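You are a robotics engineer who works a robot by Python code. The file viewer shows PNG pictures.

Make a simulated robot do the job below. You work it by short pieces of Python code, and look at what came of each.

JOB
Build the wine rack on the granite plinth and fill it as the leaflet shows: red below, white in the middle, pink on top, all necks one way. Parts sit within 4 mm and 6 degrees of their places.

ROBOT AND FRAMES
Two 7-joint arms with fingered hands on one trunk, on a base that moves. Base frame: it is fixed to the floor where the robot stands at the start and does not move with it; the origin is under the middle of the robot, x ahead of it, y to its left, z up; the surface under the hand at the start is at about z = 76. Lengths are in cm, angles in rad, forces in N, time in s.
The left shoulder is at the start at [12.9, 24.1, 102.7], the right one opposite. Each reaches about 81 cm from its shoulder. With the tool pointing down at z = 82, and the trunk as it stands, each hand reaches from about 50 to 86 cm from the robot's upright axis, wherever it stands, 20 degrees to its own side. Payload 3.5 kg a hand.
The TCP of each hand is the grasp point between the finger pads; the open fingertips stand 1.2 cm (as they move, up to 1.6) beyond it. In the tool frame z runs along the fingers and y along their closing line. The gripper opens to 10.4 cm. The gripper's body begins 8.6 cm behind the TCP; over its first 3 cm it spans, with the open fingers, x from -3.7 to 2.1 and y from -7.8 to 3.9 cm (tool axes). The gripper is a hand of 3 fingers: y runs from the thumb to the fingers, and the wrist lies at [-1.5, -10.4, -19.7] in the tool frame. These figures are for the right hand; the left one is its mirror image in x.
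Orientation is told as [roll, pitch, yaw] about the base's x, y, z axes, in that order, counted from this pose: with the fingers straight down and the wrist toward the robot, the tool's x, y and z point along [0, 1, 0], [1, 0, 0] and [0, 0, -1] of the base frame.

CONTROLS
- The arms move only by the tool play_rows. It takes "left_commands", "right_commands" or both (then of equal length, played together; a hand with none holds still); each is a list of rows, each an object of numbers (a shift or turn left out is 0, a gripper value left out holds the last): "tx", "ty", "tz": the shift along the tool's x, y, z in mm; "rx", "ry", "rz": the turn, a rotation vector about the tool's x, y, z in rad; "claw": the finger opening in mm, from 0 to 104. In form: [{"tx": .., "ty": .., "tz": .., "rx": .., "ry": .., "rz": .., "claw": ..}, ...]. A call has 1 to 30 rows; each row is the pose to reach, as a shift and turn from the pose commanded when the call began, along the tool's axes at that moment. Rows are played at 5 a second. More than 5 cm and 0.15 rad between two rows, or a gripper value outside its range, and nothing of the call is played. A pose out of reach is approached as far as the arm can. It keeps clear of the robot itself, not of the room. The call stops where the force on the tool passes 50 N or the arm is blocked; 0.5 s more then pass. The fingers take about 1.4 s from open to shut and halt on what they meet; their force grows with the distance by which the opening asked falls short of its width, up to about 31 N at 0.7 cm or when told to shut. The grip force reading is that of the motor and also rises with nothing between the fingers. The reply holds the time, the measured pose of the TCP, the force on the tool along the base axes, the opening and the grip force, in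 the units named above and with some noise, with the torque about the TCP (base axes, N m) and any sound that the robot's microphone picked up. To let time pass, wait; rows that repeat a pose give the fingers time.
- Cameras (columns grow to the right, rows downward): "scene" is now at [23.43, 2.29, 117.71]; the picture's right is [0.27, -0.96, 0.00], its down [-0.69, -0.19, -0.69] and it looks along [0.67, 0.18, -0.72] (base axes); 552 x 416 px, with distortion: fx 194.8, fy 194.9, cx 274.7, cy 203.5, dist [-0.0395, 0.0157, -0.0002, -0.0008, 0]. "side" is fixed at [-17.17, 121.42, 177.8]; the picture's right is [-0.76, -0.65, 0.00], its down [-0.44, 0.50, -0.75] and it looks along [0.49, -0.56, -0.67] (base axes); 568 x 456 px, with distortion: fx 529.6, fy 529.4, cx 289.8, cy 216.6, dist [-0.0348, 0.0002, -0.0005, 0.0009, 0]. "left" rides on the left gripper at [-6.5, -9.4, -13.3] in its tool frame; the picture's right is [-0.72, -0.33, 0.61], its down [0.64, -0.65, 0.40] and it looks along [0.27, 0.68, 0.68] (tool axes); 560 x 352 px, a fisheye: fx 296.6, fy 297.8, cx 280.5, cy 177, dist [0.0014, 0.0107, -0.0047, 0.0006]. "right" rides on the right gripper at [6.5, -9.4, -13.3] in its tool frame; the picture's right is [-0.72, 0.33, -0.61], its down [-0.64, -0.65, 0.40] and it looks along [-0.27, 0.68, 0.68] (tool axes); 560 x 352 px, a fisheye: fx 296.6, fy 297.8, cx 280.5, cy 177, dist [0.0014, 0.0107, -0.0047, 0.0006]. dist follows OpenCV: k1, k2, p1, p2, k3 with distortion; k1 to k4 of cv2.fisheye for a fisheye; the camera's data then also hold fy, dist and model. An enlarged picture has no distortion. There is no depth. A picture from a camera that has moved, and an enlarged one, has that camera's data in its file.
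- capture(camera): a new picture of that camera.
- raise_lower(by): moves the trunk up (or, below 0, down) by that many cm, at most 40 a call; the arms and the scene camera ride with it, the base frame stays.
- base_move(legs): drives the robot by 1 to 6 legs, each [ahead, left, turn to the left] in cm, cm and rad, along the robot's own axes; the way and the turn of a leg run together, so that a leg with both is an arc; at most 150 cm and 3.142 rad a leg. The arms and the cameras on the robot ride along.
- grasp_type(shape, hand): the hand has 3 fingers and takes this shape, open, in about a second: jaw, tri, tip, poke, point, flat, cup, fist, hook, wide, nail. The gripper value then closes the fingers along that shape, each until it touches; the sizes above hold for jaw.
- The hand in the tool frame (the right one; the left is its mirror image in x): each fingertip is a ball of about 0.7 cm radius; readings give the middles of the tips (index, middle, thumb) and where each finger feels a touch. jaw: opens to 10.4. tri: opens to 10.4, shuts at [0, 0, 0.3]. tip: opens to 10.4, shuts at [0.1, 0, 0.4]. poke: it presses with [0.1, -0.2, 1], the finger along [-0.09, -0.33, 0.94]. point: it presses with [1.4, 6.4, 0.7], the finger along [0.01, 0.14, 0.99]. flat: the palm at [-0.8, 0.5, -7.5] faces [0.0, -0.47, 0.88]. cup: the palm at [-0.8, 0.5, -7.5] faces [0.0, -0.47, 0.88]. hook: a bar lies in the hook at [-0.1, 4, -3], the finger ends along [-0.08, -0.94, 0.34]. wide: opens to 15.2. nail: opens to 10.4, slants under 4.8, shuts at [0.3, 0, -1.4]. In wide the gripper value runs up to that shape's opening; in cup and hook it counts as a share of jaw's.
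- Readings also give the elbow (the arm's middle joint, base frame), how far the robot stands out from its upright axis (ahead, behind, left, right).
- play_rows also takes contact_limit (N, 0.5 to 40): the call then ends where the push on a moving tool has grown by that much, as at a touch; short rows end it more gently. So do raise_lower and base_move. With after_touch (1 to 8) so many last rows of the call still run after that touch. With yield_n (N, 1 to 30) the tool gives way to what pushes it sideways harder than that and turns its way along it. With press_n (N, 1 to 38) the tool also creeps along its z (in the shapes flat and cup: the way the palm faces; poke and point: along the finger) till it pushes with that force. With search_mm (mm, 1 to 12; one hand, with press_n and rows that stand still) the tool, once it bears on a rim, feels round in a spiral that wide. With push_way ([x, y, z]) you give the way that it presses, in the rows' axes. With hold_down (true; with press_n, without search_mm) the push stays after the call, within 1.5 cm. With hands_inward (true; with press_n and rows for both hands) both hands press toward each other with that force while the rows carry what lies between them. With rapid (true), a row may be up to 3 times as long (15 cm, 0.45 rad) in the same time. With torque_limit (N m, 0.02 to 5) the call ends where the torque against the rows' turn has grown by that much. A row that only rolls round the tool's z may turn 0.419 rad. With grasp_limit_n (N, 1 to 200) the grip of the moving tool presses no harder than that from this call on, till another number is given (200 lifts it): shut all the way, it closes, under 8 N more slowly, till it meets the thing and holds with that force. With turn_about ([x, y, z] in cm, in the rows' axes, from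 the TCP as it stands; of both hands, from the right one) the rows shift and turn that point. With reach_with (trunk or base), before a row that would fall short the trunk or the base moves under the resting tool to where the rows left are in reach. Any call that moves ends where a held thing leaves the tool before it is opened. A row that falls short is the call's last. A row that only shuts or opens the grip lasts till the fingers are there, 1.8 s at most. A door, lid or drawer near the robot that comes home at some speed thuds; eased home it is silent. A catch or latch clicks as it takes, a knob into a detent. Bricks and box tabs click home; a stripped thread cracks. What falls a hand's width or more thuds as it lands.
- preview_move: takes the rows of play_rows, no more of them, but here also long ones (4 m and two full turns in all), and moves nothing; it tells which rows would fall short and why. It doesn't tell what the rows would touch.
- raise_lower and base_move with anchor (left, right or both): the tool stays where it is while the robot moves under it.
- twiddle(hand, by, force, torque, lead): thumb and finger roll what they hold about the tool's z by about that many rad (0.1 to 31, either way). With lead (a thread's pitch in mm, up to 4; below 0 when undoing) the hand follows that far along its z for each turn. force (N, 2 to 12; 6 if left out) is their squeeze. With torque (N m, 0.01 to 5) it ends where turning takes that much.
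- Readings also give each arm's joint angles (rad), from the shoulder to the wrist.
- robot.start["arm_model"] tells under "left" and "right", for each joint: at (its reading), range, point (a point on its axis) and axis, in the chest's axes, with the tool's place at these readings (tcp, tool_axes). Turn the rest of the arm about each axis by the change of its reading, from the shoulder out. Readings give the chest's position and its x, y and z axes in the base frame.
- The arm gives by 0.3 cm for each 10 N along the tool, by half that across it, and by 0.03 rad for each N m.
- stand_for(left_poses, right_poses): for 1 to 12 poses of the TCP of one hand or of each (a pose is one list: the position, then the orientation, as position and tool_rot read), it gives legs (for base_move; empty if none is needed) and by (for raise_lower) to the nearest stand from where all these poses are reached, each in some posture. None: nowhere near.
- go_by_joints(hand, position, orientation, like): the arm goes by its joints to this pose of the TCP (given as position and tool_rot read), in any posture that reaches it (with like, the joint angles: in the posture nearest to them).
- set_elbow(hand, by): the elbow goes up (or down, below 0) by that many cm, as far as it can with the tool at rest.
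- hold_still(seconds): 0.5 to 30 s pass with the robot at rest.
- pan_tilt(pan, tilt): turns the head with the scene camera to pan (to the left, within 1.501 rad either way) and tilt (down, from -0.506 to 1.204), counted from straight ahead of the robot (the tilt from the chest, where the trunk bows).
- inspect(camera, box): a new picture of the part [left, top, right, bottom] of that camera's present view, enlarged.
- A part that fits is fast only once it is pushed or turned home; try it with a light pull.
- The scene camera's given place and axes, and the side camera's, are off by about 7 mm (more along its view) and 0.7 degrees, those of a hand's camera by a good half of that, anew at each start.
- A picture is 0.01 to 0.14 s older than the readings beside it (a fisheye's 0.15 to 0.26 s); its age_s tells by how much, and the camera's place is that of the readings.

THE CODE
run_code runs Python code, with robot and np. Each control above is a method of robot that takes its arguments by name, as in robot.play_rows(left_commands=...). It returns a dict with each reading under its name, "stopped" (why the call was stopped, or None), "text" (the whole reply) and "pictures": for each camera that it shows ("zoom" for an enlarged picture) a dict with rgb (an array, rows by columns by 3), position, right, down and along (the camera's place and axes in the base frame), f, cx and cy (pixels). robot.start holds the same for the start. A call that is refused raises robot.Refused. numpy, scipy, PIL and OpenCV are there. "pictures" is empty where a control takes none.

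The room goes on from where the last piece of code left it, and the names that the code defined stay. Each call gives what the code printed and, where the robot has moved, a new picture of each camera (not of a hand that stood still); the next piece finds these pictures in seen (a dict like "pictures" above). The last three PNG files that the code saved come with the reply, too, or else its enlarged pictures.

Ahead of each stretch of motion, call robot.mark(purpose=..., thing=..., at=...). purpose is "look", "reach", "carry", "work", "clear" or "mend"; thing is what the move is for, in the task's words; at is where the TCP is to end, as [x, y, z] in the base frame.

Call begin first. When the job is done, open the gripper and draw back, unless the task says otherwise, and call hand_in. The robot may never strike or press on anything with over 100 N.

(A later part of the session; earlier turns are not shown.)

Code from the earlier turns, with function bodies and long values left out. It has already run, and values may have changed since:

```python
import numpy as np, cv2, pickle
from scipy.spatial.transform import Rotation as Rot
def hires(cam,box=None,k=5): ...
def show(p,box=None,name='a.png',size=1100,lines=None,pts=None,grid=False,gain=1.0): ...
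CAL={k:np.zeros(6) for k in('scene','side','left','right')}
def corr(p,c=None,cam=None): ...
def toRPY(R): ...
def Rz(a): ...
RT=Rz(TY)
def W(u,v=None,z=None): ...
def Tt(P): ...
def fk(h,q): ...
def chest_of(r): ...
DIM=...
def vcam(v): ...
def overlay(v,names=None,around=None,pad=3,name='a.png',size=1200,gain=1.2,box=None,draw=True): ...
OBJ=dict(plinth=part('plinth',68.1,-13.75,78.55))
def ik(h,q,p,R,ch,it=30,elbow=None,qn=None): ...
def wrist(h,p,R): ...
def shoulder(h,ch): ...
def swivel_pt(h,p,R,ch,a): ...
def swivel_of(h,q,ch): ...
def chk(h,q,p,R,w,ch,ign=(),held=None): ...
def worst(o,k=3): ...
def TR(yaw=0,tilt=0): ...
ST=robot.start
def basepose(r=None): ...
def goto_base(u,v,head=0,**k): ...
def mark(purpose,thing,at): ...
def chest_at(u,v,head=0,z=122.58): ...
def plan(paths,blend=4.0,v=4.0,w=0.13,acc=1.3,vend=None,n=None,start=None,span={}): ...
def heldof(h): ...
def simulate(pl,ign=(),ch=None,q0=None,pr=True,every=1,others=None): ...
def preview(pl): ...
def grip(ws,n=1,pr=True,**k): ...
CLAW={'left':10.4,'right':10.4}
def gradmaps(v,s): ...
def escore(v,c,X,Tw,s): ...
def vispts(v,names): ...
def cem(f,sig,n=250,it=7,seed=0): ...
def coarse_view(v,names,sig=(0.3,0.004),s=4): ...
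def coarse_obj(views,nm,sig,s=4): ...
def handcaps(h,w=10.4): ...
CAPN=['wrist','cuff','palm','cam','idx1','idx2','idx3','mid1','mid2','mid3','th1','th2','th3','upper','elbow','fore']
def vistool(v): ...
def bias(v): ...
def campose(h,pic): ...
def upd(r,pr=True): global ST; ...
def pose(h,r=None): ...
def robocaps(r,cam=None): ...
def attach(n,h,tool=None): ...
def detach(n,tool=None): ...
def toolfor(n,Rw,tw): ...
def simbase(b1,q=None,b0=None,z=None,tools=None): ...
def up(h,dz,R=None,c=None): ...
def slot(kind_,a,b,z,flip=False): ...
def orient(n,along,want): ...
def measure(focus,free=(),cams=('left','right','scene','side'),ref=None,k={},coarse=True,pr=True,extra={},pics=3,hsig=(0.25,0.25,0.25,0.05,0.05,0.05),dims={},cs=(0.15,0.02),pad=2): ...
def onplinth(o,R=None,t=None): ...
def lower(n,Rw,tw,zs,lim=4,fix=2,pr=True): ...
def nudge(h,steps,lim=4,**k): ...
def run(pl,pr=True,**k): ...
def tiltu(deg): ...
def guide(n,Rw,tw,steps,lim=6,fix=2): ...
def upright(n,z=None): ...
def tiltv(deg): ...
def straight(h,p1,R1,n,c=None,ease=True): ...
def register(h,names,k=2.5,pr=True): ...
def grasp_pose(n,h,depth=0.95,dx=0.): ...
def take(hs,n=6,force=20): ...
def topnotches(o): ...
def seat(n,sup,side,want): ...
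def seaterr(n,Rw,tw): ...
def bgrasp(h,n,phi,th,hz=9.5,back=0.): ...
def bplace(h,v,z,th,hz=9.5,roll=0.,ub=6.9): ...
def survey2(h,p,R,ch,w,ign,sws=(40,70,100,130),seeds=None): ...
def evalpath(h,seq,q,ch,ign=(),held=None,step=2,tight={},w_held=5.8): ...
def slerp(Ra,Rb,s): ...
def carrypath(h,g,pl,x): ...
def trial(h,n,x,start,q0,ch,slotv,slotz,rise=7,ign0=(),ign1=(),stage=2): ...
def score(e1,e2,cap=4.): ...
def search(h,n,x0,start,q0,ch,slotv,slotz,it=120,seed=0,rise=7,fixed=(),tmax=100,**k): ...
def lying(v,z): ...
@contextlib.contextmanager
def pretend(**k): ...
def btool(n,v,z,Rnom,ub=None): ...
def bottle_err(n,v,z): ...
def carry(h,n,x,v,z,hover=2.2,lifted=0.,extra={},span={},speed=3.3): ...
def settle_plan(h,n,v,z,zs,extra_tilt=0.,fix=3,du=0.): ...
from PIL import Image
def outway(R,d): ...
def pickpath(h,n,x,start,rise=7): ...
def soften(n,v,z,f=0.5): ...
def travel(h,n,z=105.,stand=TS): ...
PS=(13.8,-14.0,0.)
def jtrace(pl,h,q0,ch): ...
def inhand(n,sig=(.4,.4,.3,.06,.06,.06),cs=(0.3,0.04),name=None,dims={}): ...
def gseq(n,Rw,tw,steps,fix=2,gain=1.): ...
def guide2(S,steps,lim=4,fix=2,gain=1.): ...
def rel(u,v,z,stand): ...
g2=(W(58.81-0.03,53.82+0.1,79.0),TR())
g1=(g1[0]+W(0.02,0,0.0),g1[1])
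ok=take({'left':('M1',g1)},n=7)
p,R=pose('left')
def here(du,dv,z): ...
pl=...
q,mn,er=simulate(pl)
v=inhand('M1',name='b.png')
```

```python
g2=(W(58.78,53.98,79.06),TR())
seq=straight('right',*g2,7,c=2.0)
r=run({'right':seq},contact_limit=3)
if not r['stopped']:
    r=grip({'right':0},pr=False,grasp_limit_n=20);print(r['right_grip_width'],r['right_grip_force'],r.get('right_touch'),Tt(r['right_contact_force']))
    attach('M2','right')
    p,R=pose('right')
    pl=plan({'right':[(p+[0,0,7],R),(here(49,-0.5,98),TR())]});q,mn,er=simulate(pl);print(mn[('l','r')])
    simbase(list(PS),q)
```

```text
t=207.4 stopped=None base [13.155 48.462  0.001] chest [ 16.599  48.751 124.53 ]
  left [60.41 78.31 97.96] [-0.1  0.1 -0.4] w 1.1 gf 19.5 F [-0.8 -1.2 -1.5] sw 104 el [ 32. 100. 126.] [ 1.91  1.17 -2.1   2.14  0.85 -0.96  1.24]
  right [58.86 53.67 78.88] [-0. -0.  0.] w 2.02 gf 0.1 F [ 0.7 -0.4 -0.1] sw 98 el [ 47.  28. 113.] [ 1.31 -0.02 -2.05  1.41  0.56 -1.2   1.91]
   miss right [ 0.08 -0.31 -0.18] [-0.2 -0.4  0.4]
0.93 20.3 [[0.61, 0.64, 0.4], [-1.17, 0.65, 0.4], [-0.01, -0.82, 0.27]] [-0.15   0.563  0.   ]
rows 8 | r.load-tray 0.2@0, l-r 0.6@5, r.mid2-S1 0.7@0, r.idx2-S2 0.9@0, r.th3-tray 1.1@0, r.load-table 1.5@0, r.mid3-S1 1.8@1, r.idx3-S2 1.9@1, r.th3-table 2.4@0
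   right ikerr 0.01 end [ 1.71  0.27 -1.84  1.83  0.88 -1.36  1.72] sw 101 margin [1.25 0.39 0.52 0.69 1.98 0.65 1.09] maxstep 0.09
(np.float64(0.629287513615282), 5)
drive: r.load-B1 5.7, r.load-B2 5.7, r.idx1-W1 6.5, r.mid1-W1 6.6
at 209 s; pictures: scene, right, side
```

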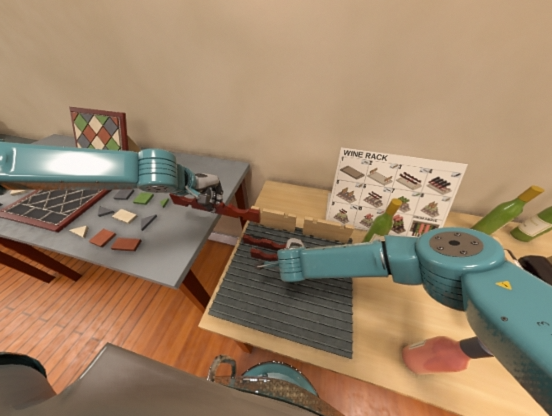

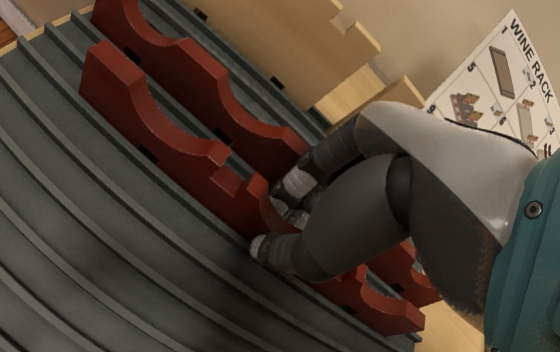

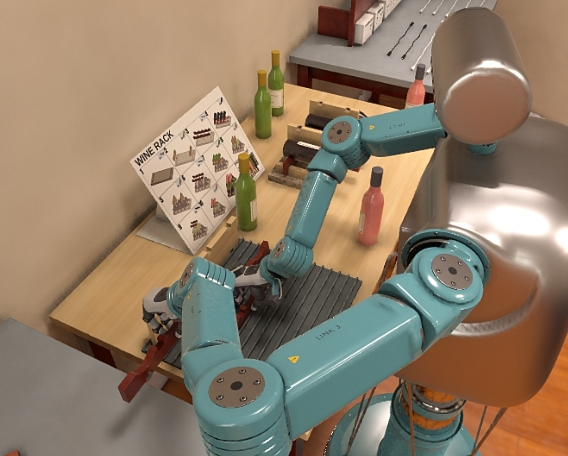

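```python
s0=robot.start
for k in ('chest position','chest axes','robot x, y, heading','stands out','trunk travel left (down, up)'): print(k,s0.get(k),ST.get(k))
for z in (100,110,124): c=chest_at(0,0,0,z);print(Tt(c[0]),np.degrees(Rot.from_matrix(RT.T@c[1]).as_euler('xyz')))
for n,phi,th in (('W3',45,32),('W3',30,34),('W2',90,32),('W2',70,34)):
    g=bgrasp('right',n,phi,th)
    r=robot.stand_for(right_poses=[list(map(float,g[0]))+list(map(float,toRPY(g[1])))]);print(n,phi,th,Tt(wrist('right',*g)).round(1),r['text'][:300] if isinstance(r,dict) else r)
p=robot.inspect(camera='side',box=[340,150,568,456])['pictures']['zoom'];Image.fromarray(p['rgb']).resize((p['rgb'].shape[1]*2,p['rgb'].shape[0]*2)).save('a.png')
```

```text
chest position [11.1, 0.05, 103.43] [2.48, 51.43, 124.53]
chest axes [[0.9524, 0.0, -0.305], [0.0, 1.0, 0.0], [0.305, 0.0, 0.9524]] [[0.9546, 0.2814, -0.0978], [-0.2827, 0.9592, 0.0], [0.0938, 0.0277, 0.9952]]
robot x, y, heading [0.31, -0.31, 0.0] [-0.75, 50.21, 0.281]
stands out [57.4, 24.0, 60.3, 29.8] [52.6, 24.0, 58.0, 30.2]
trunk travel left (down, up) [-12.8, 62.6] [-34.0, 41.4]
[ 11.043  -0.    100.   ] [ 0.    17.762 -0.   ]
[  8.684  -0.    110.   ] [ 0.    13.879 -0.   ]
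[  3.532  -0.    124.   ] [-0.   5.6 -0. ]
W3 45 32 [ 73.7 -36.6  93.9] legs: [[7.5, -52.5, 0.0], [0.0, 0.0, 0.262]]
by: -10.0
W3 30 34 [ 73.3 -31.   94.5] legs: [[7.5, -45.0, 0.0], [0.0, 0.0, 0.262]]
by: -10.0
W2 90 32 [ 80.7 -34.   93.8] legs: [[7.5, -52.5, 0.0], [0.0, 0.0, 0.524]]
by: -10.0
W2 70 34 [ 75.3 -29.1  94.5] legs: [[7.5, -45.0, 0.0], [0.0, 0.0, 0.262]]
by: -10.0
at 209 s; pictures: scene, side, a.png
```

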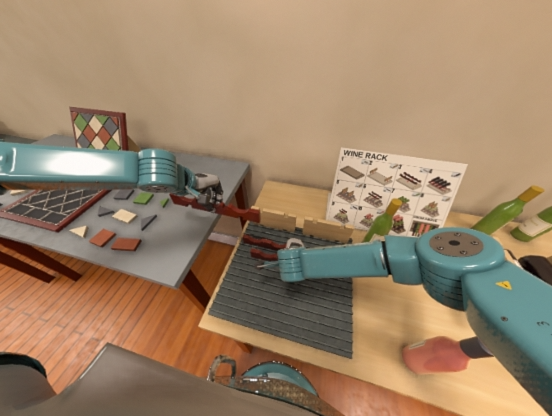

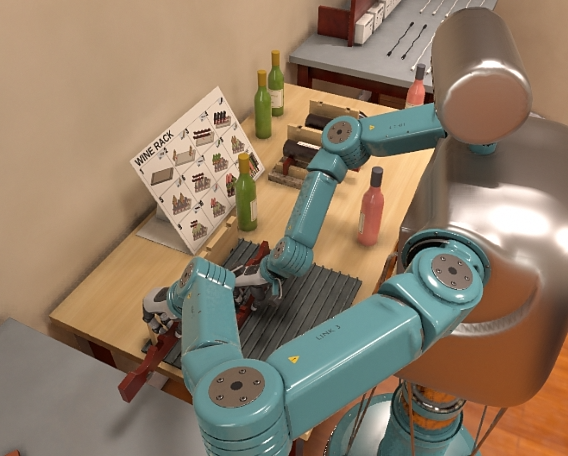

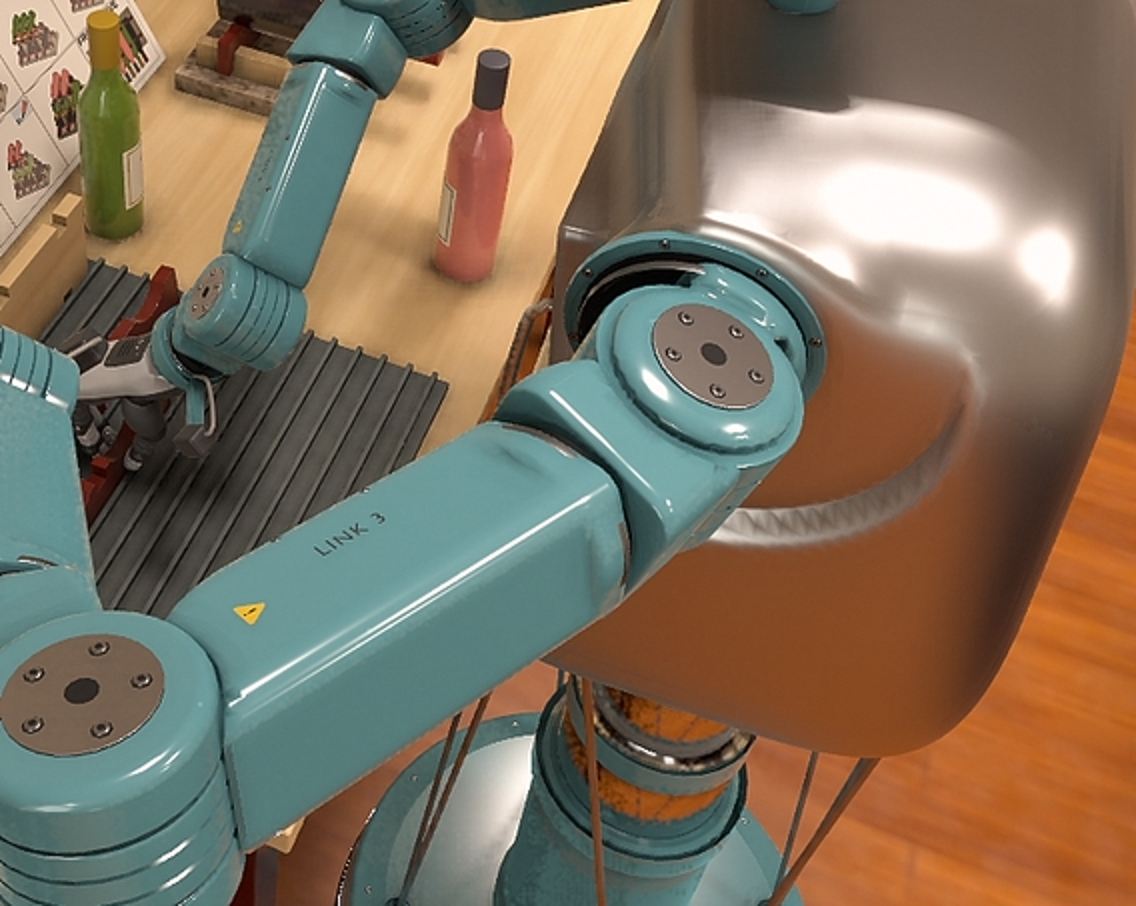

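```python
A_=OBJ['plinth']['R']@Rz(-np.pi/2)
def onp(kind,u,v,z,along): return dict(kind=kind,R=OBJ['plinth']['R']@Rz(0 if along=='v' else np.pi/2),t=OBJ['plinth']['t']+A_@np.array([u,v,z]))
ZM=2.45+DIM['Hb']-DIM['nd']-DIM['ndr'];ZW=6.3+(ZM-0.72);print(ZM,ZW)
PM=dict(M1=onp('mid',-4.8,-0.08,ZM,'v'),M2=onp('mid',4.8,-0.08,ZM,'v'))
def bestclr(h,p,R,ch,w,ign,sws=(60,80,100,120,140,160)):
    out=[]
    d=np.linalg.norm(wrist(h,p,R)-shoulder(h,ch))
    if d>57.6: return d,None
    for a in sws:
        for q0 in ([1.2,0.5,-1.5,1.2,0.5,-0.3,1.5],[1.2,0.5,-1.5,1.2,1.8,0.6,0.8]):
            q,e=ik(h,q0,p,R,ch,25,elbow=swivel_pt(h,p,R,ch,np.radians(a)));q,e=ik(h,q,p,R,ch,10)
            if e<0.1:
                o=chk(h,q,p,R,w,ch,ign);o={k:v for k,v in o.items() if k[0] in('upper','elbow','fore','wrist','cuff','cam','palm') or not k[0][:2] in('id','mi','th')};k=min(o,key=o.get);out.append('%d:%s %.0f'%(np.degrees(swivel_of(h,q,ch)),k[1],o[k]));break
    return d,out
print(CAPN)
with pretend(**PM):
  for st in ((14,-8,15,114),(16,-10,25,124),(17,-10,30,124),(15,-12,20,118),(15,-4,20,116)):
    ch=chest_at(st[0],st[1],np.radians(st[2]),st[3]);print(st,Tt(shoulder('right',ch)).round(0),Tt(shoulder('left',ch)).round(0))
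    for h,n,phi,th,ign in (('right','W3',48,33,()),('right','W2',92,34,('W3',)),('left','W1',-40,28,())):
        g=bgrasp(h,n,phi,th);d,o=bestclr(h,*g,ch,8,ign+(n,));print('   ',n,'%.1f'%d,o)
```

```text
9.80409671349079 15.384096713490788
['wrist', 'cuff', 'palm', 'cam', 'idx1', 'idx2', 'idx3', 'mid1', 'mid2', 'mid3', 'th1', 'th2', 'th3', 'upper', 'elbow', 'fore']
(14, -8, 15, 114) [ 29. -29. 114.] [ 17.  18. 114.]
    W3 49.8 ['60:P2 -5', '80:P2 -2', '99:P2 2', '107:P2 4', '107:P2 4', '107:P2 4']
    W2 55.8 ['82:P2 2', '83:P2 2', '102:P2 4', '121:M2 5', '140:M2 5', '145:M2 5']
    W1 44.1 ['60:S1 6', '80:S1 6', '97:S1 6', '97:S1 6', '97:S1 6', '97:S1 6']
(16, -10, 25, 124) [ 31. -29. 124.] [ 11.  14. 124.]
    W3 52.8 ['60:P2 -2', '79:P2 2', '90:M2 4', '90:M2 4', '90:M2 4', '90:M2 4']
    W2 58.3 None
    W1 55.1 ['58:S1 6', '62:S1 6', '65:S1 6', '69:S1 6', '69:S1 6', '69:S1 6']
(17, -10, 30, 124) [ 34. -28. 124.] [ 10.  14. 124.]
    W3 50.9 ['60:P2 -3', '80:P2 2', '91:M2 4', '91:M2 4', '91:M2 4', '91:M2 4']
    W2 56.2 ['64:M2 4', '84:M2 5', '102:M2 5', '120:M2 5', '139:M2 5', '156:M2 5']
    W1 56.1 ['63:S1 6', '63:S1 6', '63:S1 6', '63:S1 6', '81:S1 6', '131:S1 6']
(15, -12, 20, 118) [ 30. -32. 118.] [ 14.  13. 118.]
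    W3 49.9 ['60:P2 -3', '80:P2 1', '100:M2 4', '101:M2 4', '101:M2 4', '101:M2 4']
    W2 55.9 ['74:P2 3', '84:P2 4', '102:M2 5', '120:M2 5', '139:M2 5', '148:M2 5']
    W1 49.7 ['60:S1 6', '79:S1 6', '91:S1 6', '91:S1 6', '91:S1 6', '91:S1 6']
(15, -4, 20, 116) [ 31. -24. 116.] [ 15.  21. 116.]
    W3 50.0 ['60:P2 -6', '80:P2 -3', '99:P2 2', '104:P2 3', '104:P2 3', '104:P2 3']
    W2 55.4 ['70:M2 4', '82:M2 4', '102:M2 4', '120:M2 5', '140:M2 5', '147:M2 5']
    W1 45.7 ['60:S1 6', '80:S1 6', '94:S1 6', '94:S1 6', '94:S1 6', '94:S1 6']
at 209 s; pictures: none, as the robot has not moved
```

```python
def arcpts(b0,b1,n=30):
    d=(Rz(-b0[2])@np.array([b1[0]-b0[0],b1[1]-b0[1],0]))[:2];a=b1[2]-b0[2]
    Sm=lambda a:np.eye(2) if abs(a)<1e-6 else np.array([[np.sin(a),-(1-np.cos(a))],[1-np.cos(a),np.sin(a)]])/a
    tw=np.linalg.solve(Sm(a),d)
    return [np.r_[np.array(b0[:2])+Rz(b0[2])[:2,:2]@(Sm(a*s)@tw*s),b0[2]+a*s] for s in np.linspace(0,1,n)]
def simbase(b1,q=None,b0=None,z=None):
    b0=basepose() if b0 is None else b0;mn={};z=z or ST['chest position'][2];qq={h:(q or {}).get(h,ST[h+'_joint angles']) for h in('left','right')}
    for b in arcpts(b0,b1,40):
        ch=chest_at(*b,z=z)
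        for h in('left','right'):
            t,R=fk(h,qq[h])[:2]
            for k,d in chk(h,qq[h],ch[0]+ch[1]@t,ch[1]@R,CLAW[h],ch,(),heldof(h)).items(): kk=(h[0]+'.'+k[0],k[1]);mn[kk]=min(mn.get(kk,99),d)
    print('drive:',worst(mn,5));return ch,{h:(ch[0]+ch[1]@fk(h,qq[h])[0],ch[1]@fk(h,qq[h])[1],CLAW[h]) for h in('left','right')}
def relto(stand,u,v,z,R):
    """tool pose now that becomes (u,v,z,R) once the base has driven to `stand`"""
    b=basepose();Q=Rz(b[2]-stand[2]);d=Q@np.array([u-stand[0],v-stand[1],0]);return W(b[0]+d[0],b[1]+d[1],z),Q@R
WS=(16.,-12.,np.radians(25))
cR=relto(WS,68,-15,104,TR());cL=relto(WS,57,19,104,TR());print(Tt(cR[0]),Tt(cL[0]))
p,R=pose('right')
pl=plan({'right':[(p+[0,0,7],R),(p+W(0,-10,18),TR(-10)),cR],'left':[cL]},span={'left':(0.3,1)},v=3.5);q,mn,er=simulate(pl);print(mn[('l','r')])
ch2,tl=simbase(WS,q);print({h:Tt(x[0]).round(1) for h,x in tl.items()});preview(pl);
```

```text
[ 59.04   23.813 104.   ] [ 63.404  59.28  104.   ]
rows 15 | r.load-tray 0.2@0, r.mid2-S1 0.7@0, r.idx2-S2 0.8@0, r.th3-tray 1.1@0, r.load-table 1.5@0, r.mid3-S1 1.8@1, l-r 2.1@5, r.th3-table 2.4@0, r.load-S2 3.3@0
   right ikerr 0.01 end [ 1.89  0.97 -1.84  2.25  0.97 -1.53  1.76] sw 98 margin [1.08 0.39 0.52 0.26 1.89 0.47 1.06] maxstep 0.11
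   left ikerr 0.01 end [ 1.97  0.67 -1.96  1.97  1.14 -0.9   1.07] sw 107 margin [1.   1.07 0.47 0.38 1.73 1.05 1.77] maxstep 0.07
(np.float64(2.063989465127242), 5)
drive: r.load-W1 7.9, r.load-P1 11.5, r.load-B1 11.6, r.load-B2 11.7, l.load-P1 11.9
{'left': array([ 57.3,  18.5, 104.3]), 'right': array([ 68.1, -15.5, 104.2])}
preview: every row is in reach
left fingertips at the last pose, as now bent (base frame): [[45.5, 73.6, 103.8], [45.9, 75.4, 103.8], [43.4, 74.5, 103.9]]
right fingertips at the last pose, as now bent (base frame): [[51.1, 39.9, 103.6], [50.9, 38.2, 103.7], [48.7, 39.6, 103.8]]
at 209 s; pictures: scene, side
```

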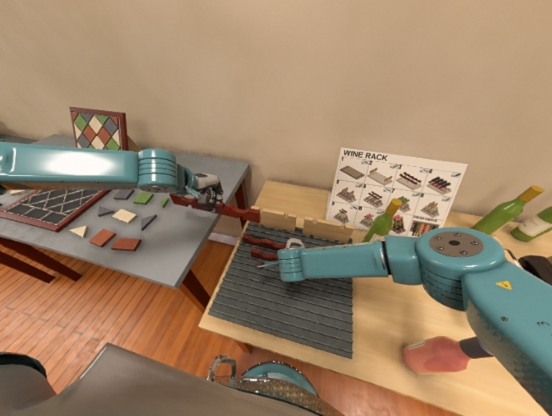

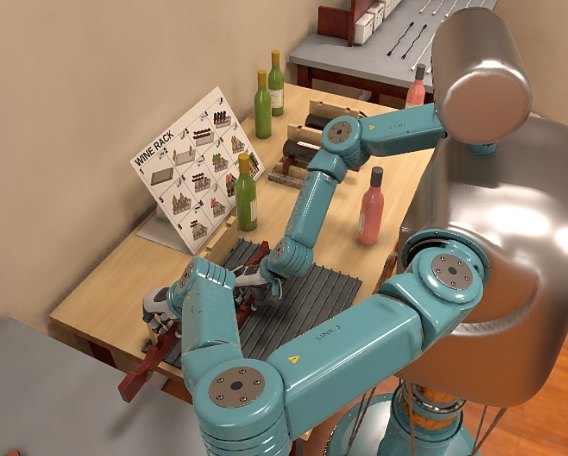

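```python
cR=relto(WS,70,-15,103.5,TR());cL=relto(WS,57,19,103.5,TR())
pl=plan({'right':[(p+[0,0,6.5],R),(p+W(0,-12,12),TR(-8)),cR],'left':[(pose('left')[0]+[0,0,4],TR(-5)),cL]},span={'left':(0.25,1)},v=3.5);q,mn,er=simulate(pl);print(mn[('l','r')])
ch2,tl=simbase(WS,q)
assert mn[('l','r')][0]>3
mark('carry','mid rails',PM['M2']['t']+[0,0,2.3])
r=run(pl)
goto_base(*WS)
print(ST['stopped'])
```

```text
rows 15 | r.load-tray 0.2@0, r.mid2-S1 0.7@0, r.idx2-S2 0.8@0, r.th3-tray 1.0@0, r.load-table 1.5@0, r.th3-table 2.3@0, r.load-S2 3.3@0, r.load-S1 3.3@0, r.mid3-S1 3.7@2
   right ikerr 0.01 end [ 1.91  0.96 -1.9   2.18  0.96 -1.46  1.73] sw 100 margin [1.05 0.39 0.52 0.33 1.9  0.55 1.05] maxstep 0.12
   left ikerr 0.01 end [ 1.96  0.66 -1.96  1.97  1.12 -0.9   1.08] sw 107 margin [0.96 1.07 0.47 0.37 1.74 1.05 1.77] maxstep 0.08
(np.float64(6.8585823926042595), 4)
drive: r.load-W1 6.0, r.idx2-W1 11.1, r.load-B1 11.1, r.load-B2 11.2, l.load-P1 11.8
t=212.0 stopped=None base [13.155 48.462  0.001] chest [ 16.521  48.805 125.12 ]
  left [ 63.4   59.4  103.45] [ -0.2  -0.1 -24.9] w 1.1 gf 20.5 F [-0.9 -0.4 -1.1] sw 105 el [ 43.  90. 130.] [ 1.91  0.67 -1.92  1.96  1.1  -0.92  1.07]
  right [ 60.75  22.99 103.59] [  0.    0.1 -24.8] w 0.94 gf 19.6 F [ 0.2 -0.1 -0.2] sw 100 el [ 38.   2. 128.] [ 1.88  0.96 -1.89  2.18  0.95 -1.46  1.73]
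   miss right [-0.1   0.02  0.09] [1.5 1.5 2. ]
   miss left [ 0.    0.12 -0.05] [-4.4 -0.3  0.5]
t=215.9 stopped=None base [ 16.412 -12.908   0.447] chest [ 19.568 -11.412 124.98 ]
  left [ 57.64  17.85 103.56] [-0.1  0.   0.1] w 1.1 gf 20.3 F [ 0.1 -0.4 -1. ] sw 105 el [ 26.  37. 130.] [ 1.91  0.67 -1.92  1.96  1.1  -0.92  1.06]
  right [ 70.57 -16.   103.65] [-0.   0.1  0.2] w 0.94 gf 20.4 F [-1.1  0.6 -0.1] sw 100 el [ 59. -45. 128.] [ 1.88  0.96 -1.89  2.18  0.96 -1.46  1.73]
None
at 216 s; pictures: scene, right, left, side
```

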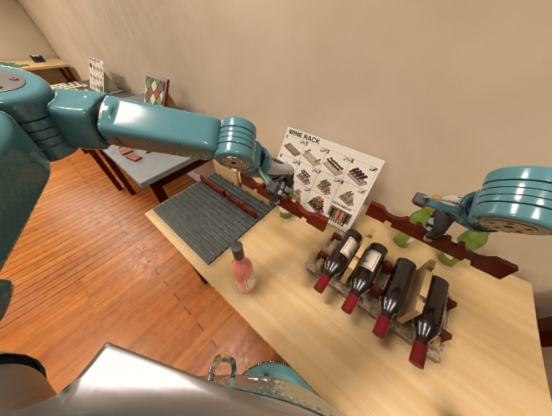

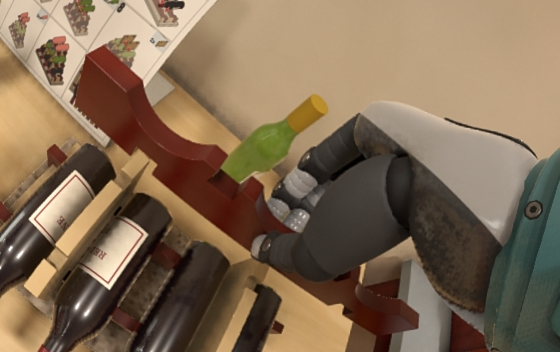

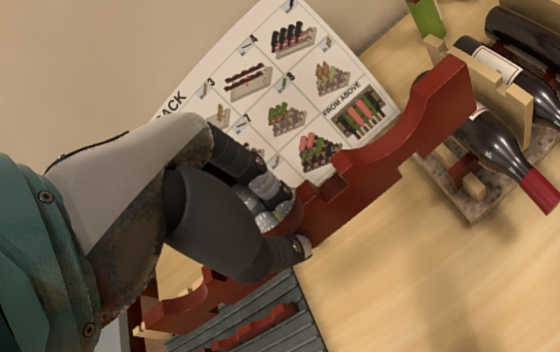

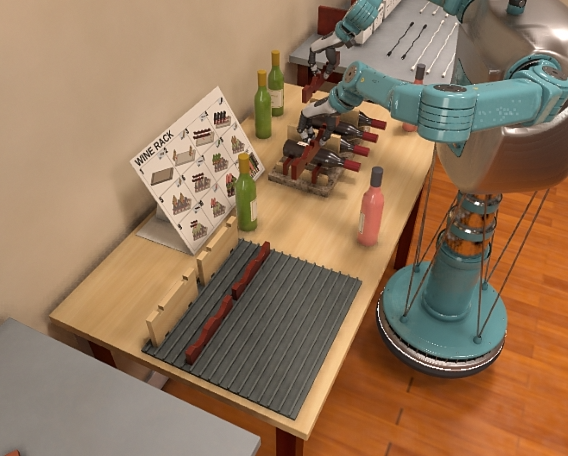

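```python
v=hires('side',[400,20,568,260],5);c=corr(v,CAL['side'])
ch=chest_of(ST)
L=[(np.array([W(34.2,-53,76),W(34.2,30,76)]),(255,0,0))]
bx=[ch[0]+ch[1]@np.array([x,y,z]) for x,y,z in((13.5,16,-36),(13.5,-16,-36),(-11,-16,-36),(-11,16,-36),(13.5,16,-36),(13.5,16,6),(13.5,-16,6),(13.5,-16,-36))]
L.append((np.array(bx),(0,255,0)))
show(c,[0,0,v['rgb'].shape[1],v['rgb'].shape[0]],name='a.png',size=1200,lines=L)
print([Tt(x).round(1) for x in bx[:2]])
v=hires('scene',[0,300,400,416],4);c=corr(v,CAL['scene']);show(c,[0,0,v['rgb'].shape[1],v['rgb'].shape[0]],name='b.png',size=1200,lines=L);
```

```text
[array([21.8,  7.4, 87.9]), array([ 35.5, -21.5,  87.9])]
at 216 s; pictures: a.png, b.png
```

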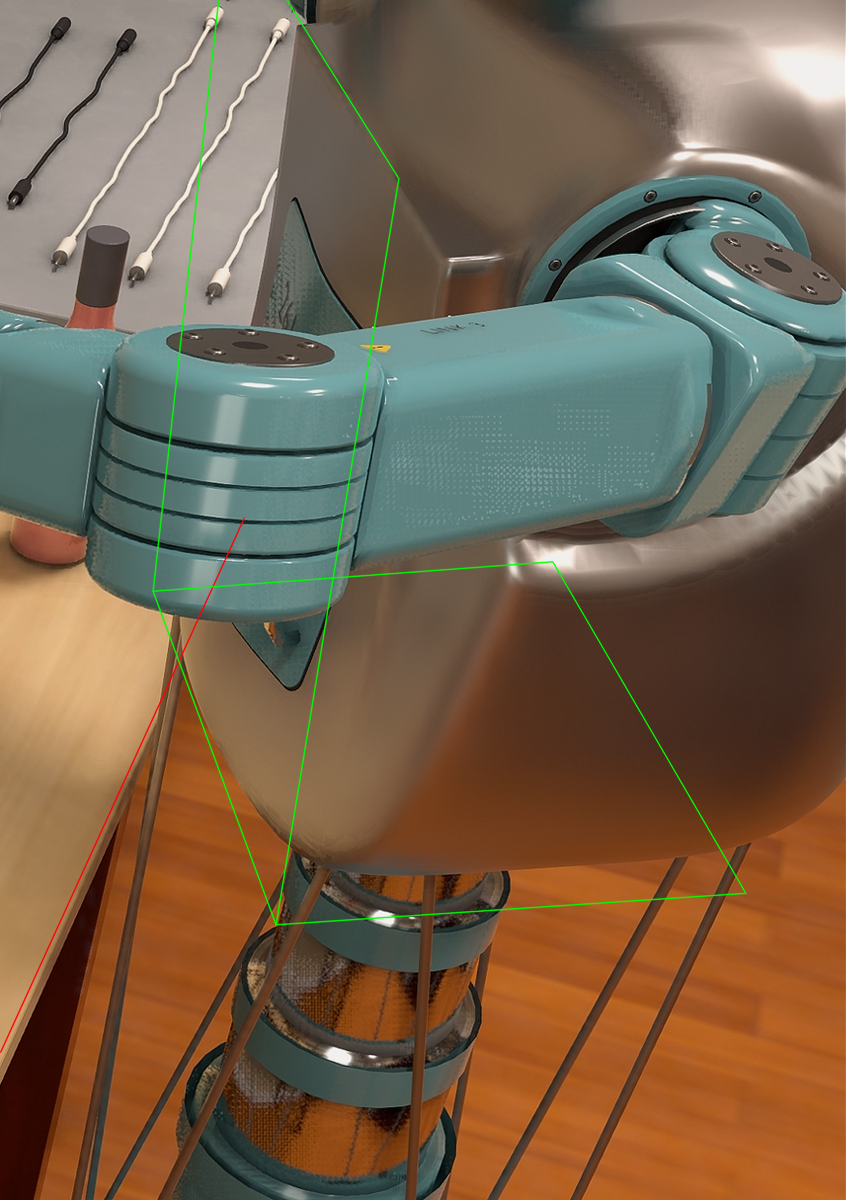

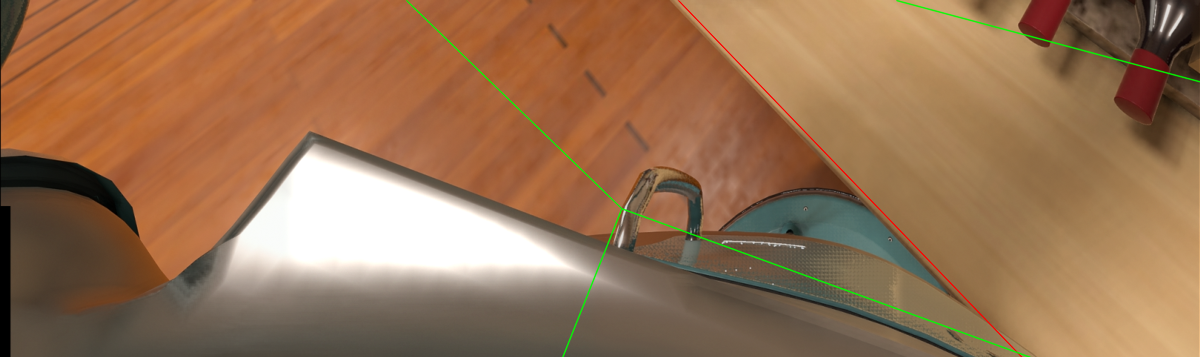

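```python
r=upd(robot.raise_lower(by=-5.0))
v=inhand('M2',name='a.png');v=inhand('M1')
sF=seat('M2',['B1','B2'],+1,TR());print(onplinth(OBJ['M2'],*sF))
hR=toolfor('M2',sF[0],sF[1]+[0,0,3.0]);print(Tt(hR[0]))
pl=plan({'right':[(hR[0]+[0,0,2.0],hR[1]),hR]},blend=1.5,v=2.5,vend=0.25);simulate(pl);
```

```text
t=217.1 stopped=None base [ 16.406 -12.927   0.447] chest [ 20.732 -11.091 120.21 ]
  left [57.51 17.81 98.65] [-0.1  0.2  0.1] w 1.1 gf 19.9 F [ 0.6 -0.5 -0.4] sw 74 el [ 27.  37. 113.] [ 1.39  0.69 -1.25  2.02  0.94 -1.34  0.83]
  right [ 70.38 -16.16  98.7 ] [-0.1  0.1  0.3] w 0.94 gf 20.0 F [ 0.2 -0.6 -0.5] sw 74 el [ 59. -45. 112.] [ 1.24  0.95 -1.09  2.23  0.76 -1.8   1.48]
right@217 M2:270/270 0.12
  in hand M2 t [-0.04 -0.16  2.66] change [-0.18 -0.1   0.44] [ 2.53  0.53 -1.26] up in tool [-0.008  0.045 -0.999] x [ 1.    -0.02  -0.009]
left@217 M1:269/269 0.10
  in hand M1 t [0.12 0.03 2.27] change [-0.04 -0.02 -0.  ] [ 0.33  0.2  -0.96] up in tool [-0.009  0.02  -1.   ] x [ 1.    -0.004 -0.009]
u,v,z [ 4.787 -0.093  9.797] yaw 0.02 up-lean(u,v) [0. 0.] deg
[ 72.948 -14.074  93.602]
rows 7 | r.load-B1 0.7@6, r.load-B2 0.7@6, r.load-R3 3.6@6, r.load-R2 3.6@6, r.load-R4 3.6@6, r.load-R1 3.6@6, r.mid3-R3 5.7@6, r.th3-R2 5.8@6, r.mid3-B1 6.6@6
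   right ikerr 0.01 end [ 1.17  0.87 -1.19  2.09  0.57 -1.7   1.51] sw 74 margin [1.73 1.27 1.38 0.3  2.14 0.22 1.49] maxstep 0.05
at 217 s; pictures: scene, right, left, side, a.png
```

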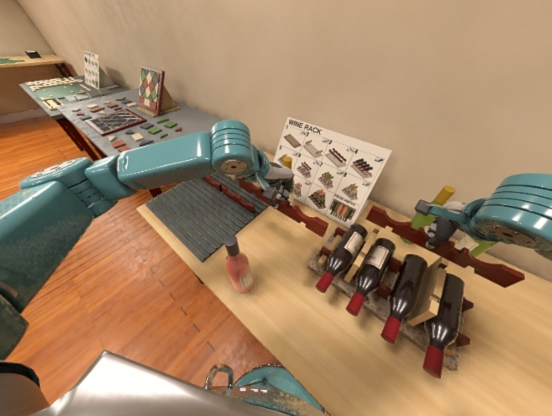

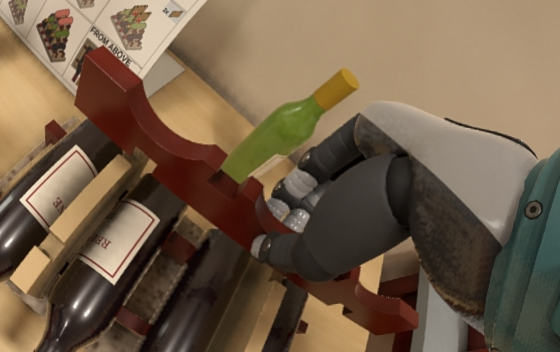

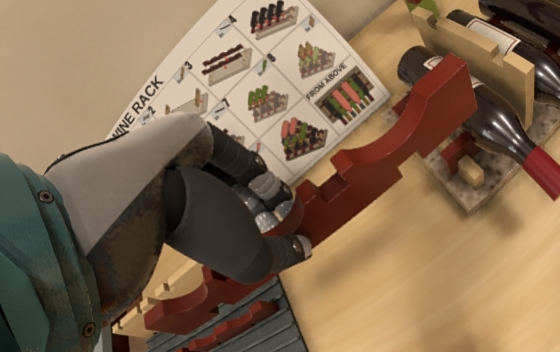

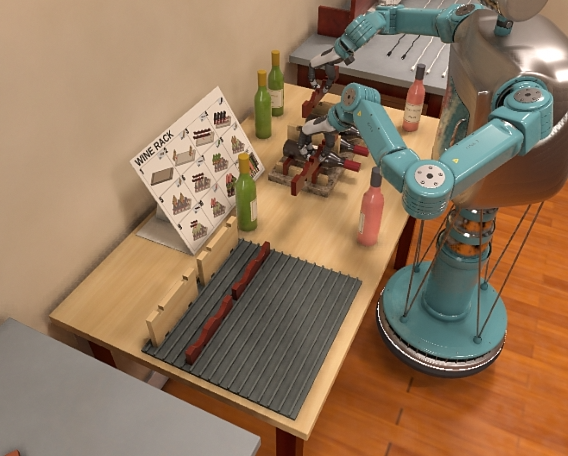

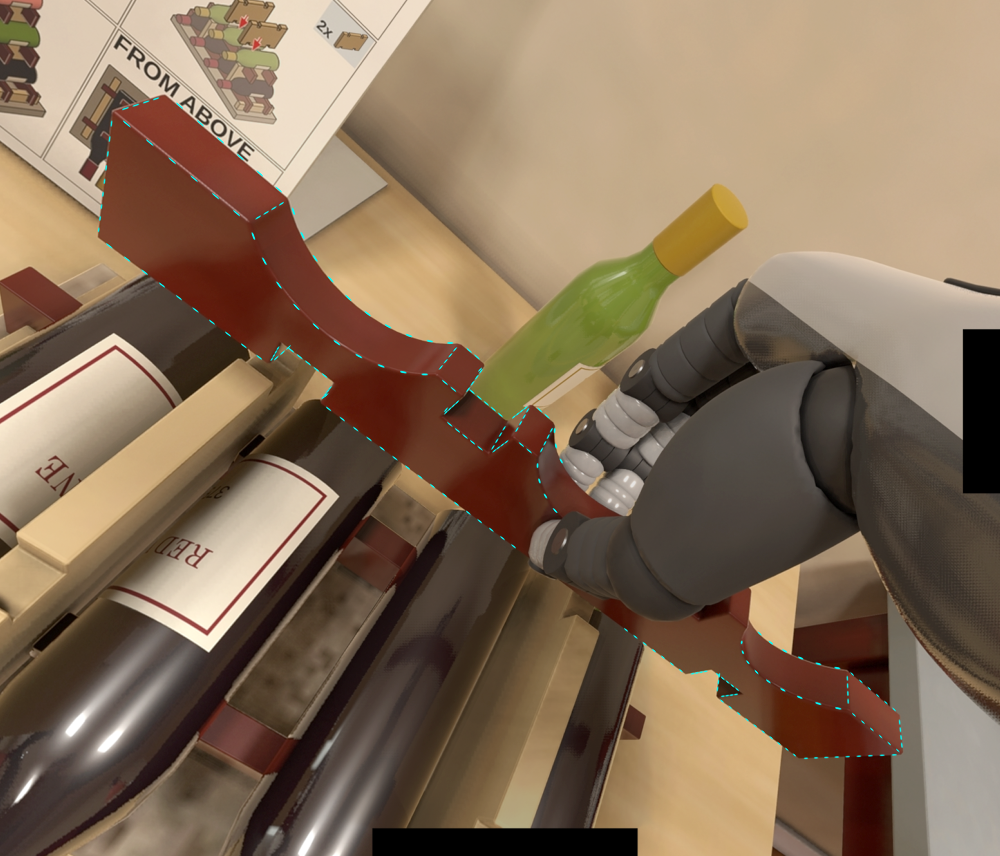

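```python
hR=toolfor('M2',sF[0],sF[1]+[0,0,3.15])
pl=plan({'right':[(hR[0]+[0,0,2.0],hR[1]),hR]},blend=1.5,v=2.5,vend=0.25)
r=run(pl)
VS=measure(['M2','B1','B2'],cs=(0.2,0.02),hsig=(.2,.2,.2,.02,.02,.02),pics=3)
seaterr('M2',*sF)
```

```text
t=218.9 stopped=None base [ 16.416 -12.93    0.447] chest [ 20.791 -11.067 120.19 ]
  left [57.54 17.77 98.69] [-0.1  0.1  0.1] w 1.1 gf 20.5 F [ 0.6  0.2 -0.7] sw 74 el [ 27.  37. 113.] [ 1.39  0.69 -1.25  2.02  0.94 -1.34  0.83]
  right [ 73.12 -13.9   93.69] [-0.3 -2.5 -0.9] w 0.94 gf 20.0 F [-1.   0.6 -1.1] sw 74 el [ 59. -43. 110.] [ 1.17  0.86 -1.18  2.09  0.57 -1.7   1.5 ]
   miss right [ 0.17  0.17 -0.06] [3.4 1.4 4.5]
left@219 plinth:39/42 0.30 F2:14/15 0.31 L1:28/28 0.48 L2:41/43 0.45 M2:159/161 0.14 B1:4/4 0.06 B2:161/162 0.25 W2:5/5 0.73 R1:44/44 0.38 R2:56/58 0.23 R3:44/52 0.06
right@219 plinth:38/38 0.10 F2:24/24 0.13 L1:18/26 0.10 L2:63/66 0.19 M2:272/272 0.15 B1:35/35 0.12 B2:162/177 0.20 W2:91/91 0.28 R1:27/27 0.37 R2:65/66 0.20 R3:46/46 0.11 R4:11/11 0.71
scene@219 plinth:57/57 0.29 F1:16/18 0.10 F2:21/21 0.18 L1:49/51 0.34 L2:74/74 0.20 M2:289/291 0.16 B1:155/170 0.38 B2:167/226 0.41 W2:11/14 0.62 R1:50/50 0.44 R2:138/138 0.26 R3:118/118 0.26 R4:30/33 0.57
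side@219 plinth:17/17 0.41 F2:27/27 0.34 L1:14/14 0.05 L2:46/46 0.29 M2:199/201 0.21 B1:22/23 0.24 B2:59/62 0.22 W3:33/33 0.82 R1:85/86 0.34 R2:33/34 0.50 R3:8/8 0.40
  vis-read left [ 0.06  0.04 -0.15] [-1.1  0.6  1.6]
  vis-read right [-0.06 -0.03  0.08] [-1.  -0.3  1.8]
  M2 u,v,z [ 4.903  0.058 12.962] yaw 0.45 up-lean(u,v) [-0.35 -0.1 ] deg sd [0.01  0.006 0.01  0.001 0.003 0.001]
  in-hand change M2 [-0.    0.01  0.  ] [-0.41 -0.03 -0.06]
  error at the two notches (u,v,z): [[0.18, 0.15, 3.15], [0.05, 0.15, 3.18]] lean [-0.4 -0.1]
at 219 s; pictures: scene, right, side, a.png, b.png, c.png
```

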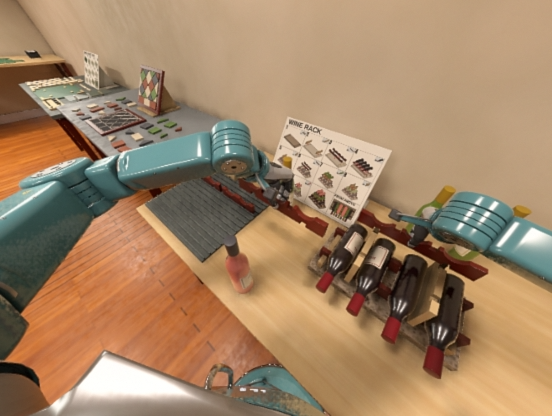

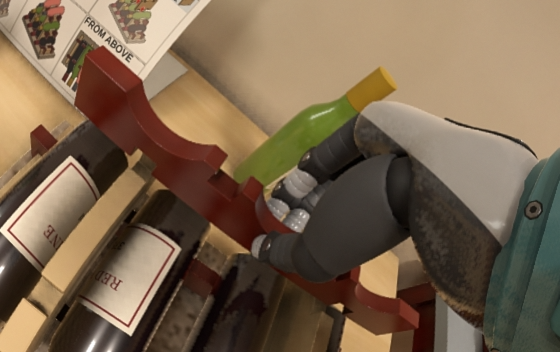

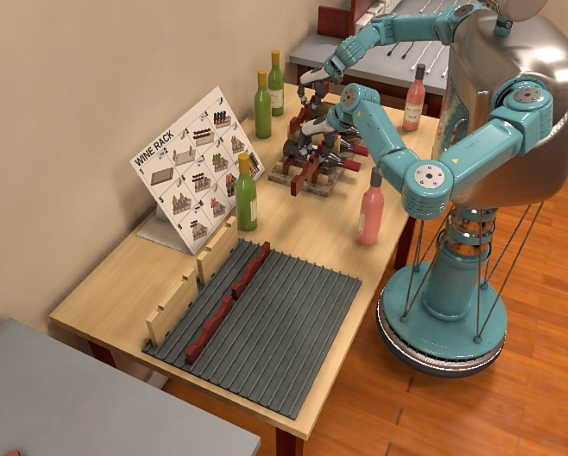

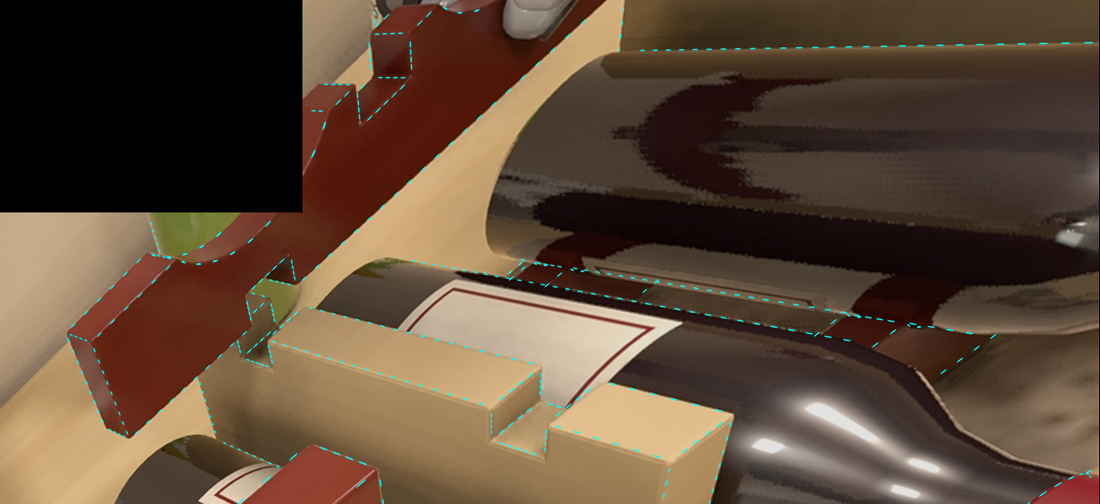

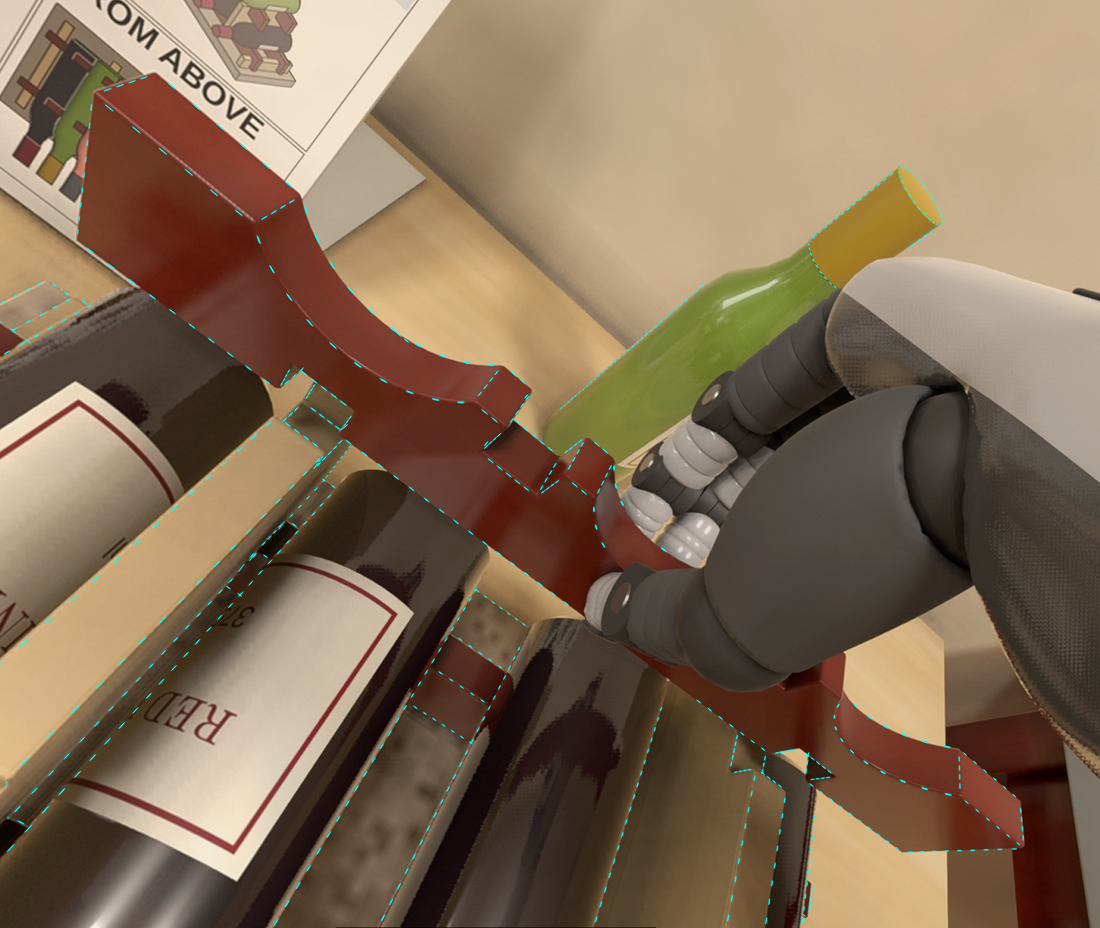

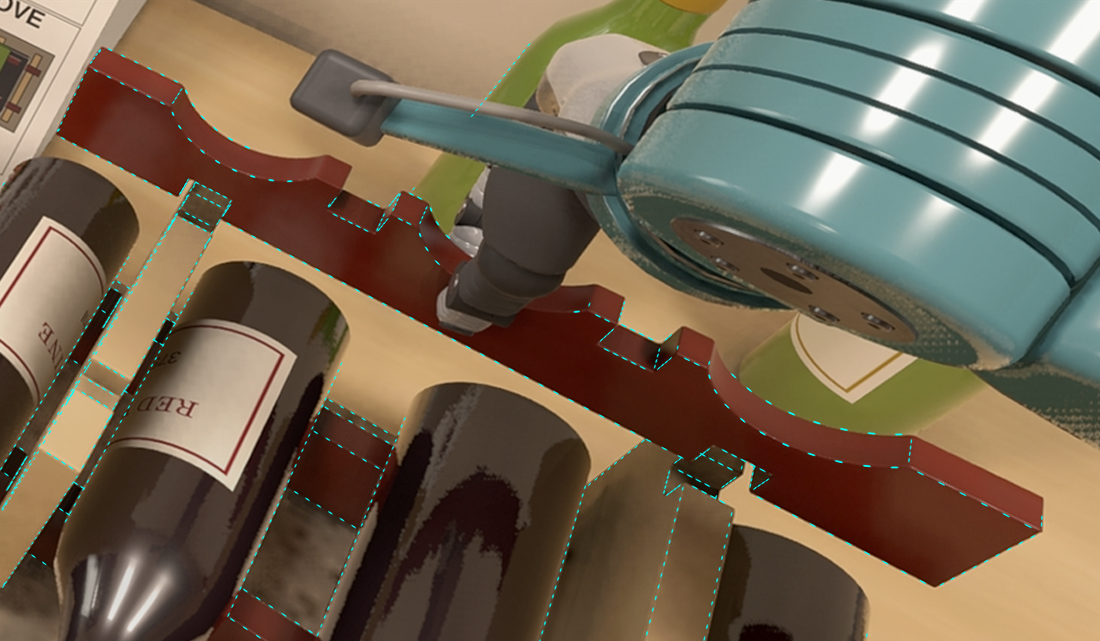

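```python
S={'M2':sF}
guide2(S,[2.9,2.55,2.2,1.9,1.65,1.5,1.48],lim=4,fix=2,gain=0.75)
VS=measure(['M2','B1','B2'],cs=(0.1,0.01),hsig=(.15,.15,.15,.015,.015,.015),pics=0)
seaterr('M2',*sF)
```

```text
t=220.5 stopped=
   M2 F [-0.1 -0.8 -0.7] M [0.02 0.01 0.02] | by readings u,v,z [ 4.853 -0.195 11.229] yaw -0.08 up-lean(u,v) [-0.31 -0.06] deg
left@220 plinth:41/42 0.40 F2:13/15 0.51 L1:28/28 0.52 L2:41/43 0.43 M2:174/174 0.17 B2:144/145 0.32 W2:13/13 0.60 W3:10/10 0.43 R1:44/44 0.45 R2:58/58 0.20 R3:45/52 0.04
right@220 plinth:32/32 0.12 F2:21/23 0.07 L1:14/21 0.15 L2:62/63 0.18 M2:264/264 0.15 B1:29/29 0.18 B2:149/164 0.19 W2:108/108 0.25 R1:26/26 0.39 R2:66/66 0.22 R3:43/43 0.05 R4:11/11 0.72
scene@220 plinth:56/57 0.27 F1:16/18 0.18 F2:21/21 0.25 L1:47/51 0.35 L2:75/75 0.19 M2:222/225 0.35 B1:123/149 0.36 B2:140/215 0.26 W2:18/18 0.33 R1:50/50 0.23 R2:137/138 0.21 R3:117/118 0.29 R4:33/33 0.79
side@220 plinth:17/17 0.19 F2:27/27 0.32 L1:14/14 0.15 L2:46/46 0.18 M2:178/181 0.47 B1:20/20 0.21 B2:52/57 0.17 W3:32/32 0.94 R1:84/86 0.43 R2:33/34 0.54 R3:5/5 0.48
  vis-read left [ 0.09  0.04 -0.12] [-0.   0.8  0.8]
  vis-read right [0.   0.13 0.08] [ 1.8 -2.7 -0.2]
  M2 u,v,z [ 4.841 -0.065 11.314] yaw -0.07 up-lean(u,v) [-0.37 -0.22] deg sd [0.011 0.006 0.011 0.001 0.003 0.001]
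  in-hand change M2 [-0.01 -0.02 -0.  ] [ 0.1   0.05 -0.02]
  error at the two notches (u,v,z): [[0.04, 0.03, 1.48], [0.07, 0.03, 1.55]] lean [-0.4 -0.2]
at 221 s; pictures: scene, right, side, 1517_zoom.png, 1519_zoom.png, 1520_zoom.png
```

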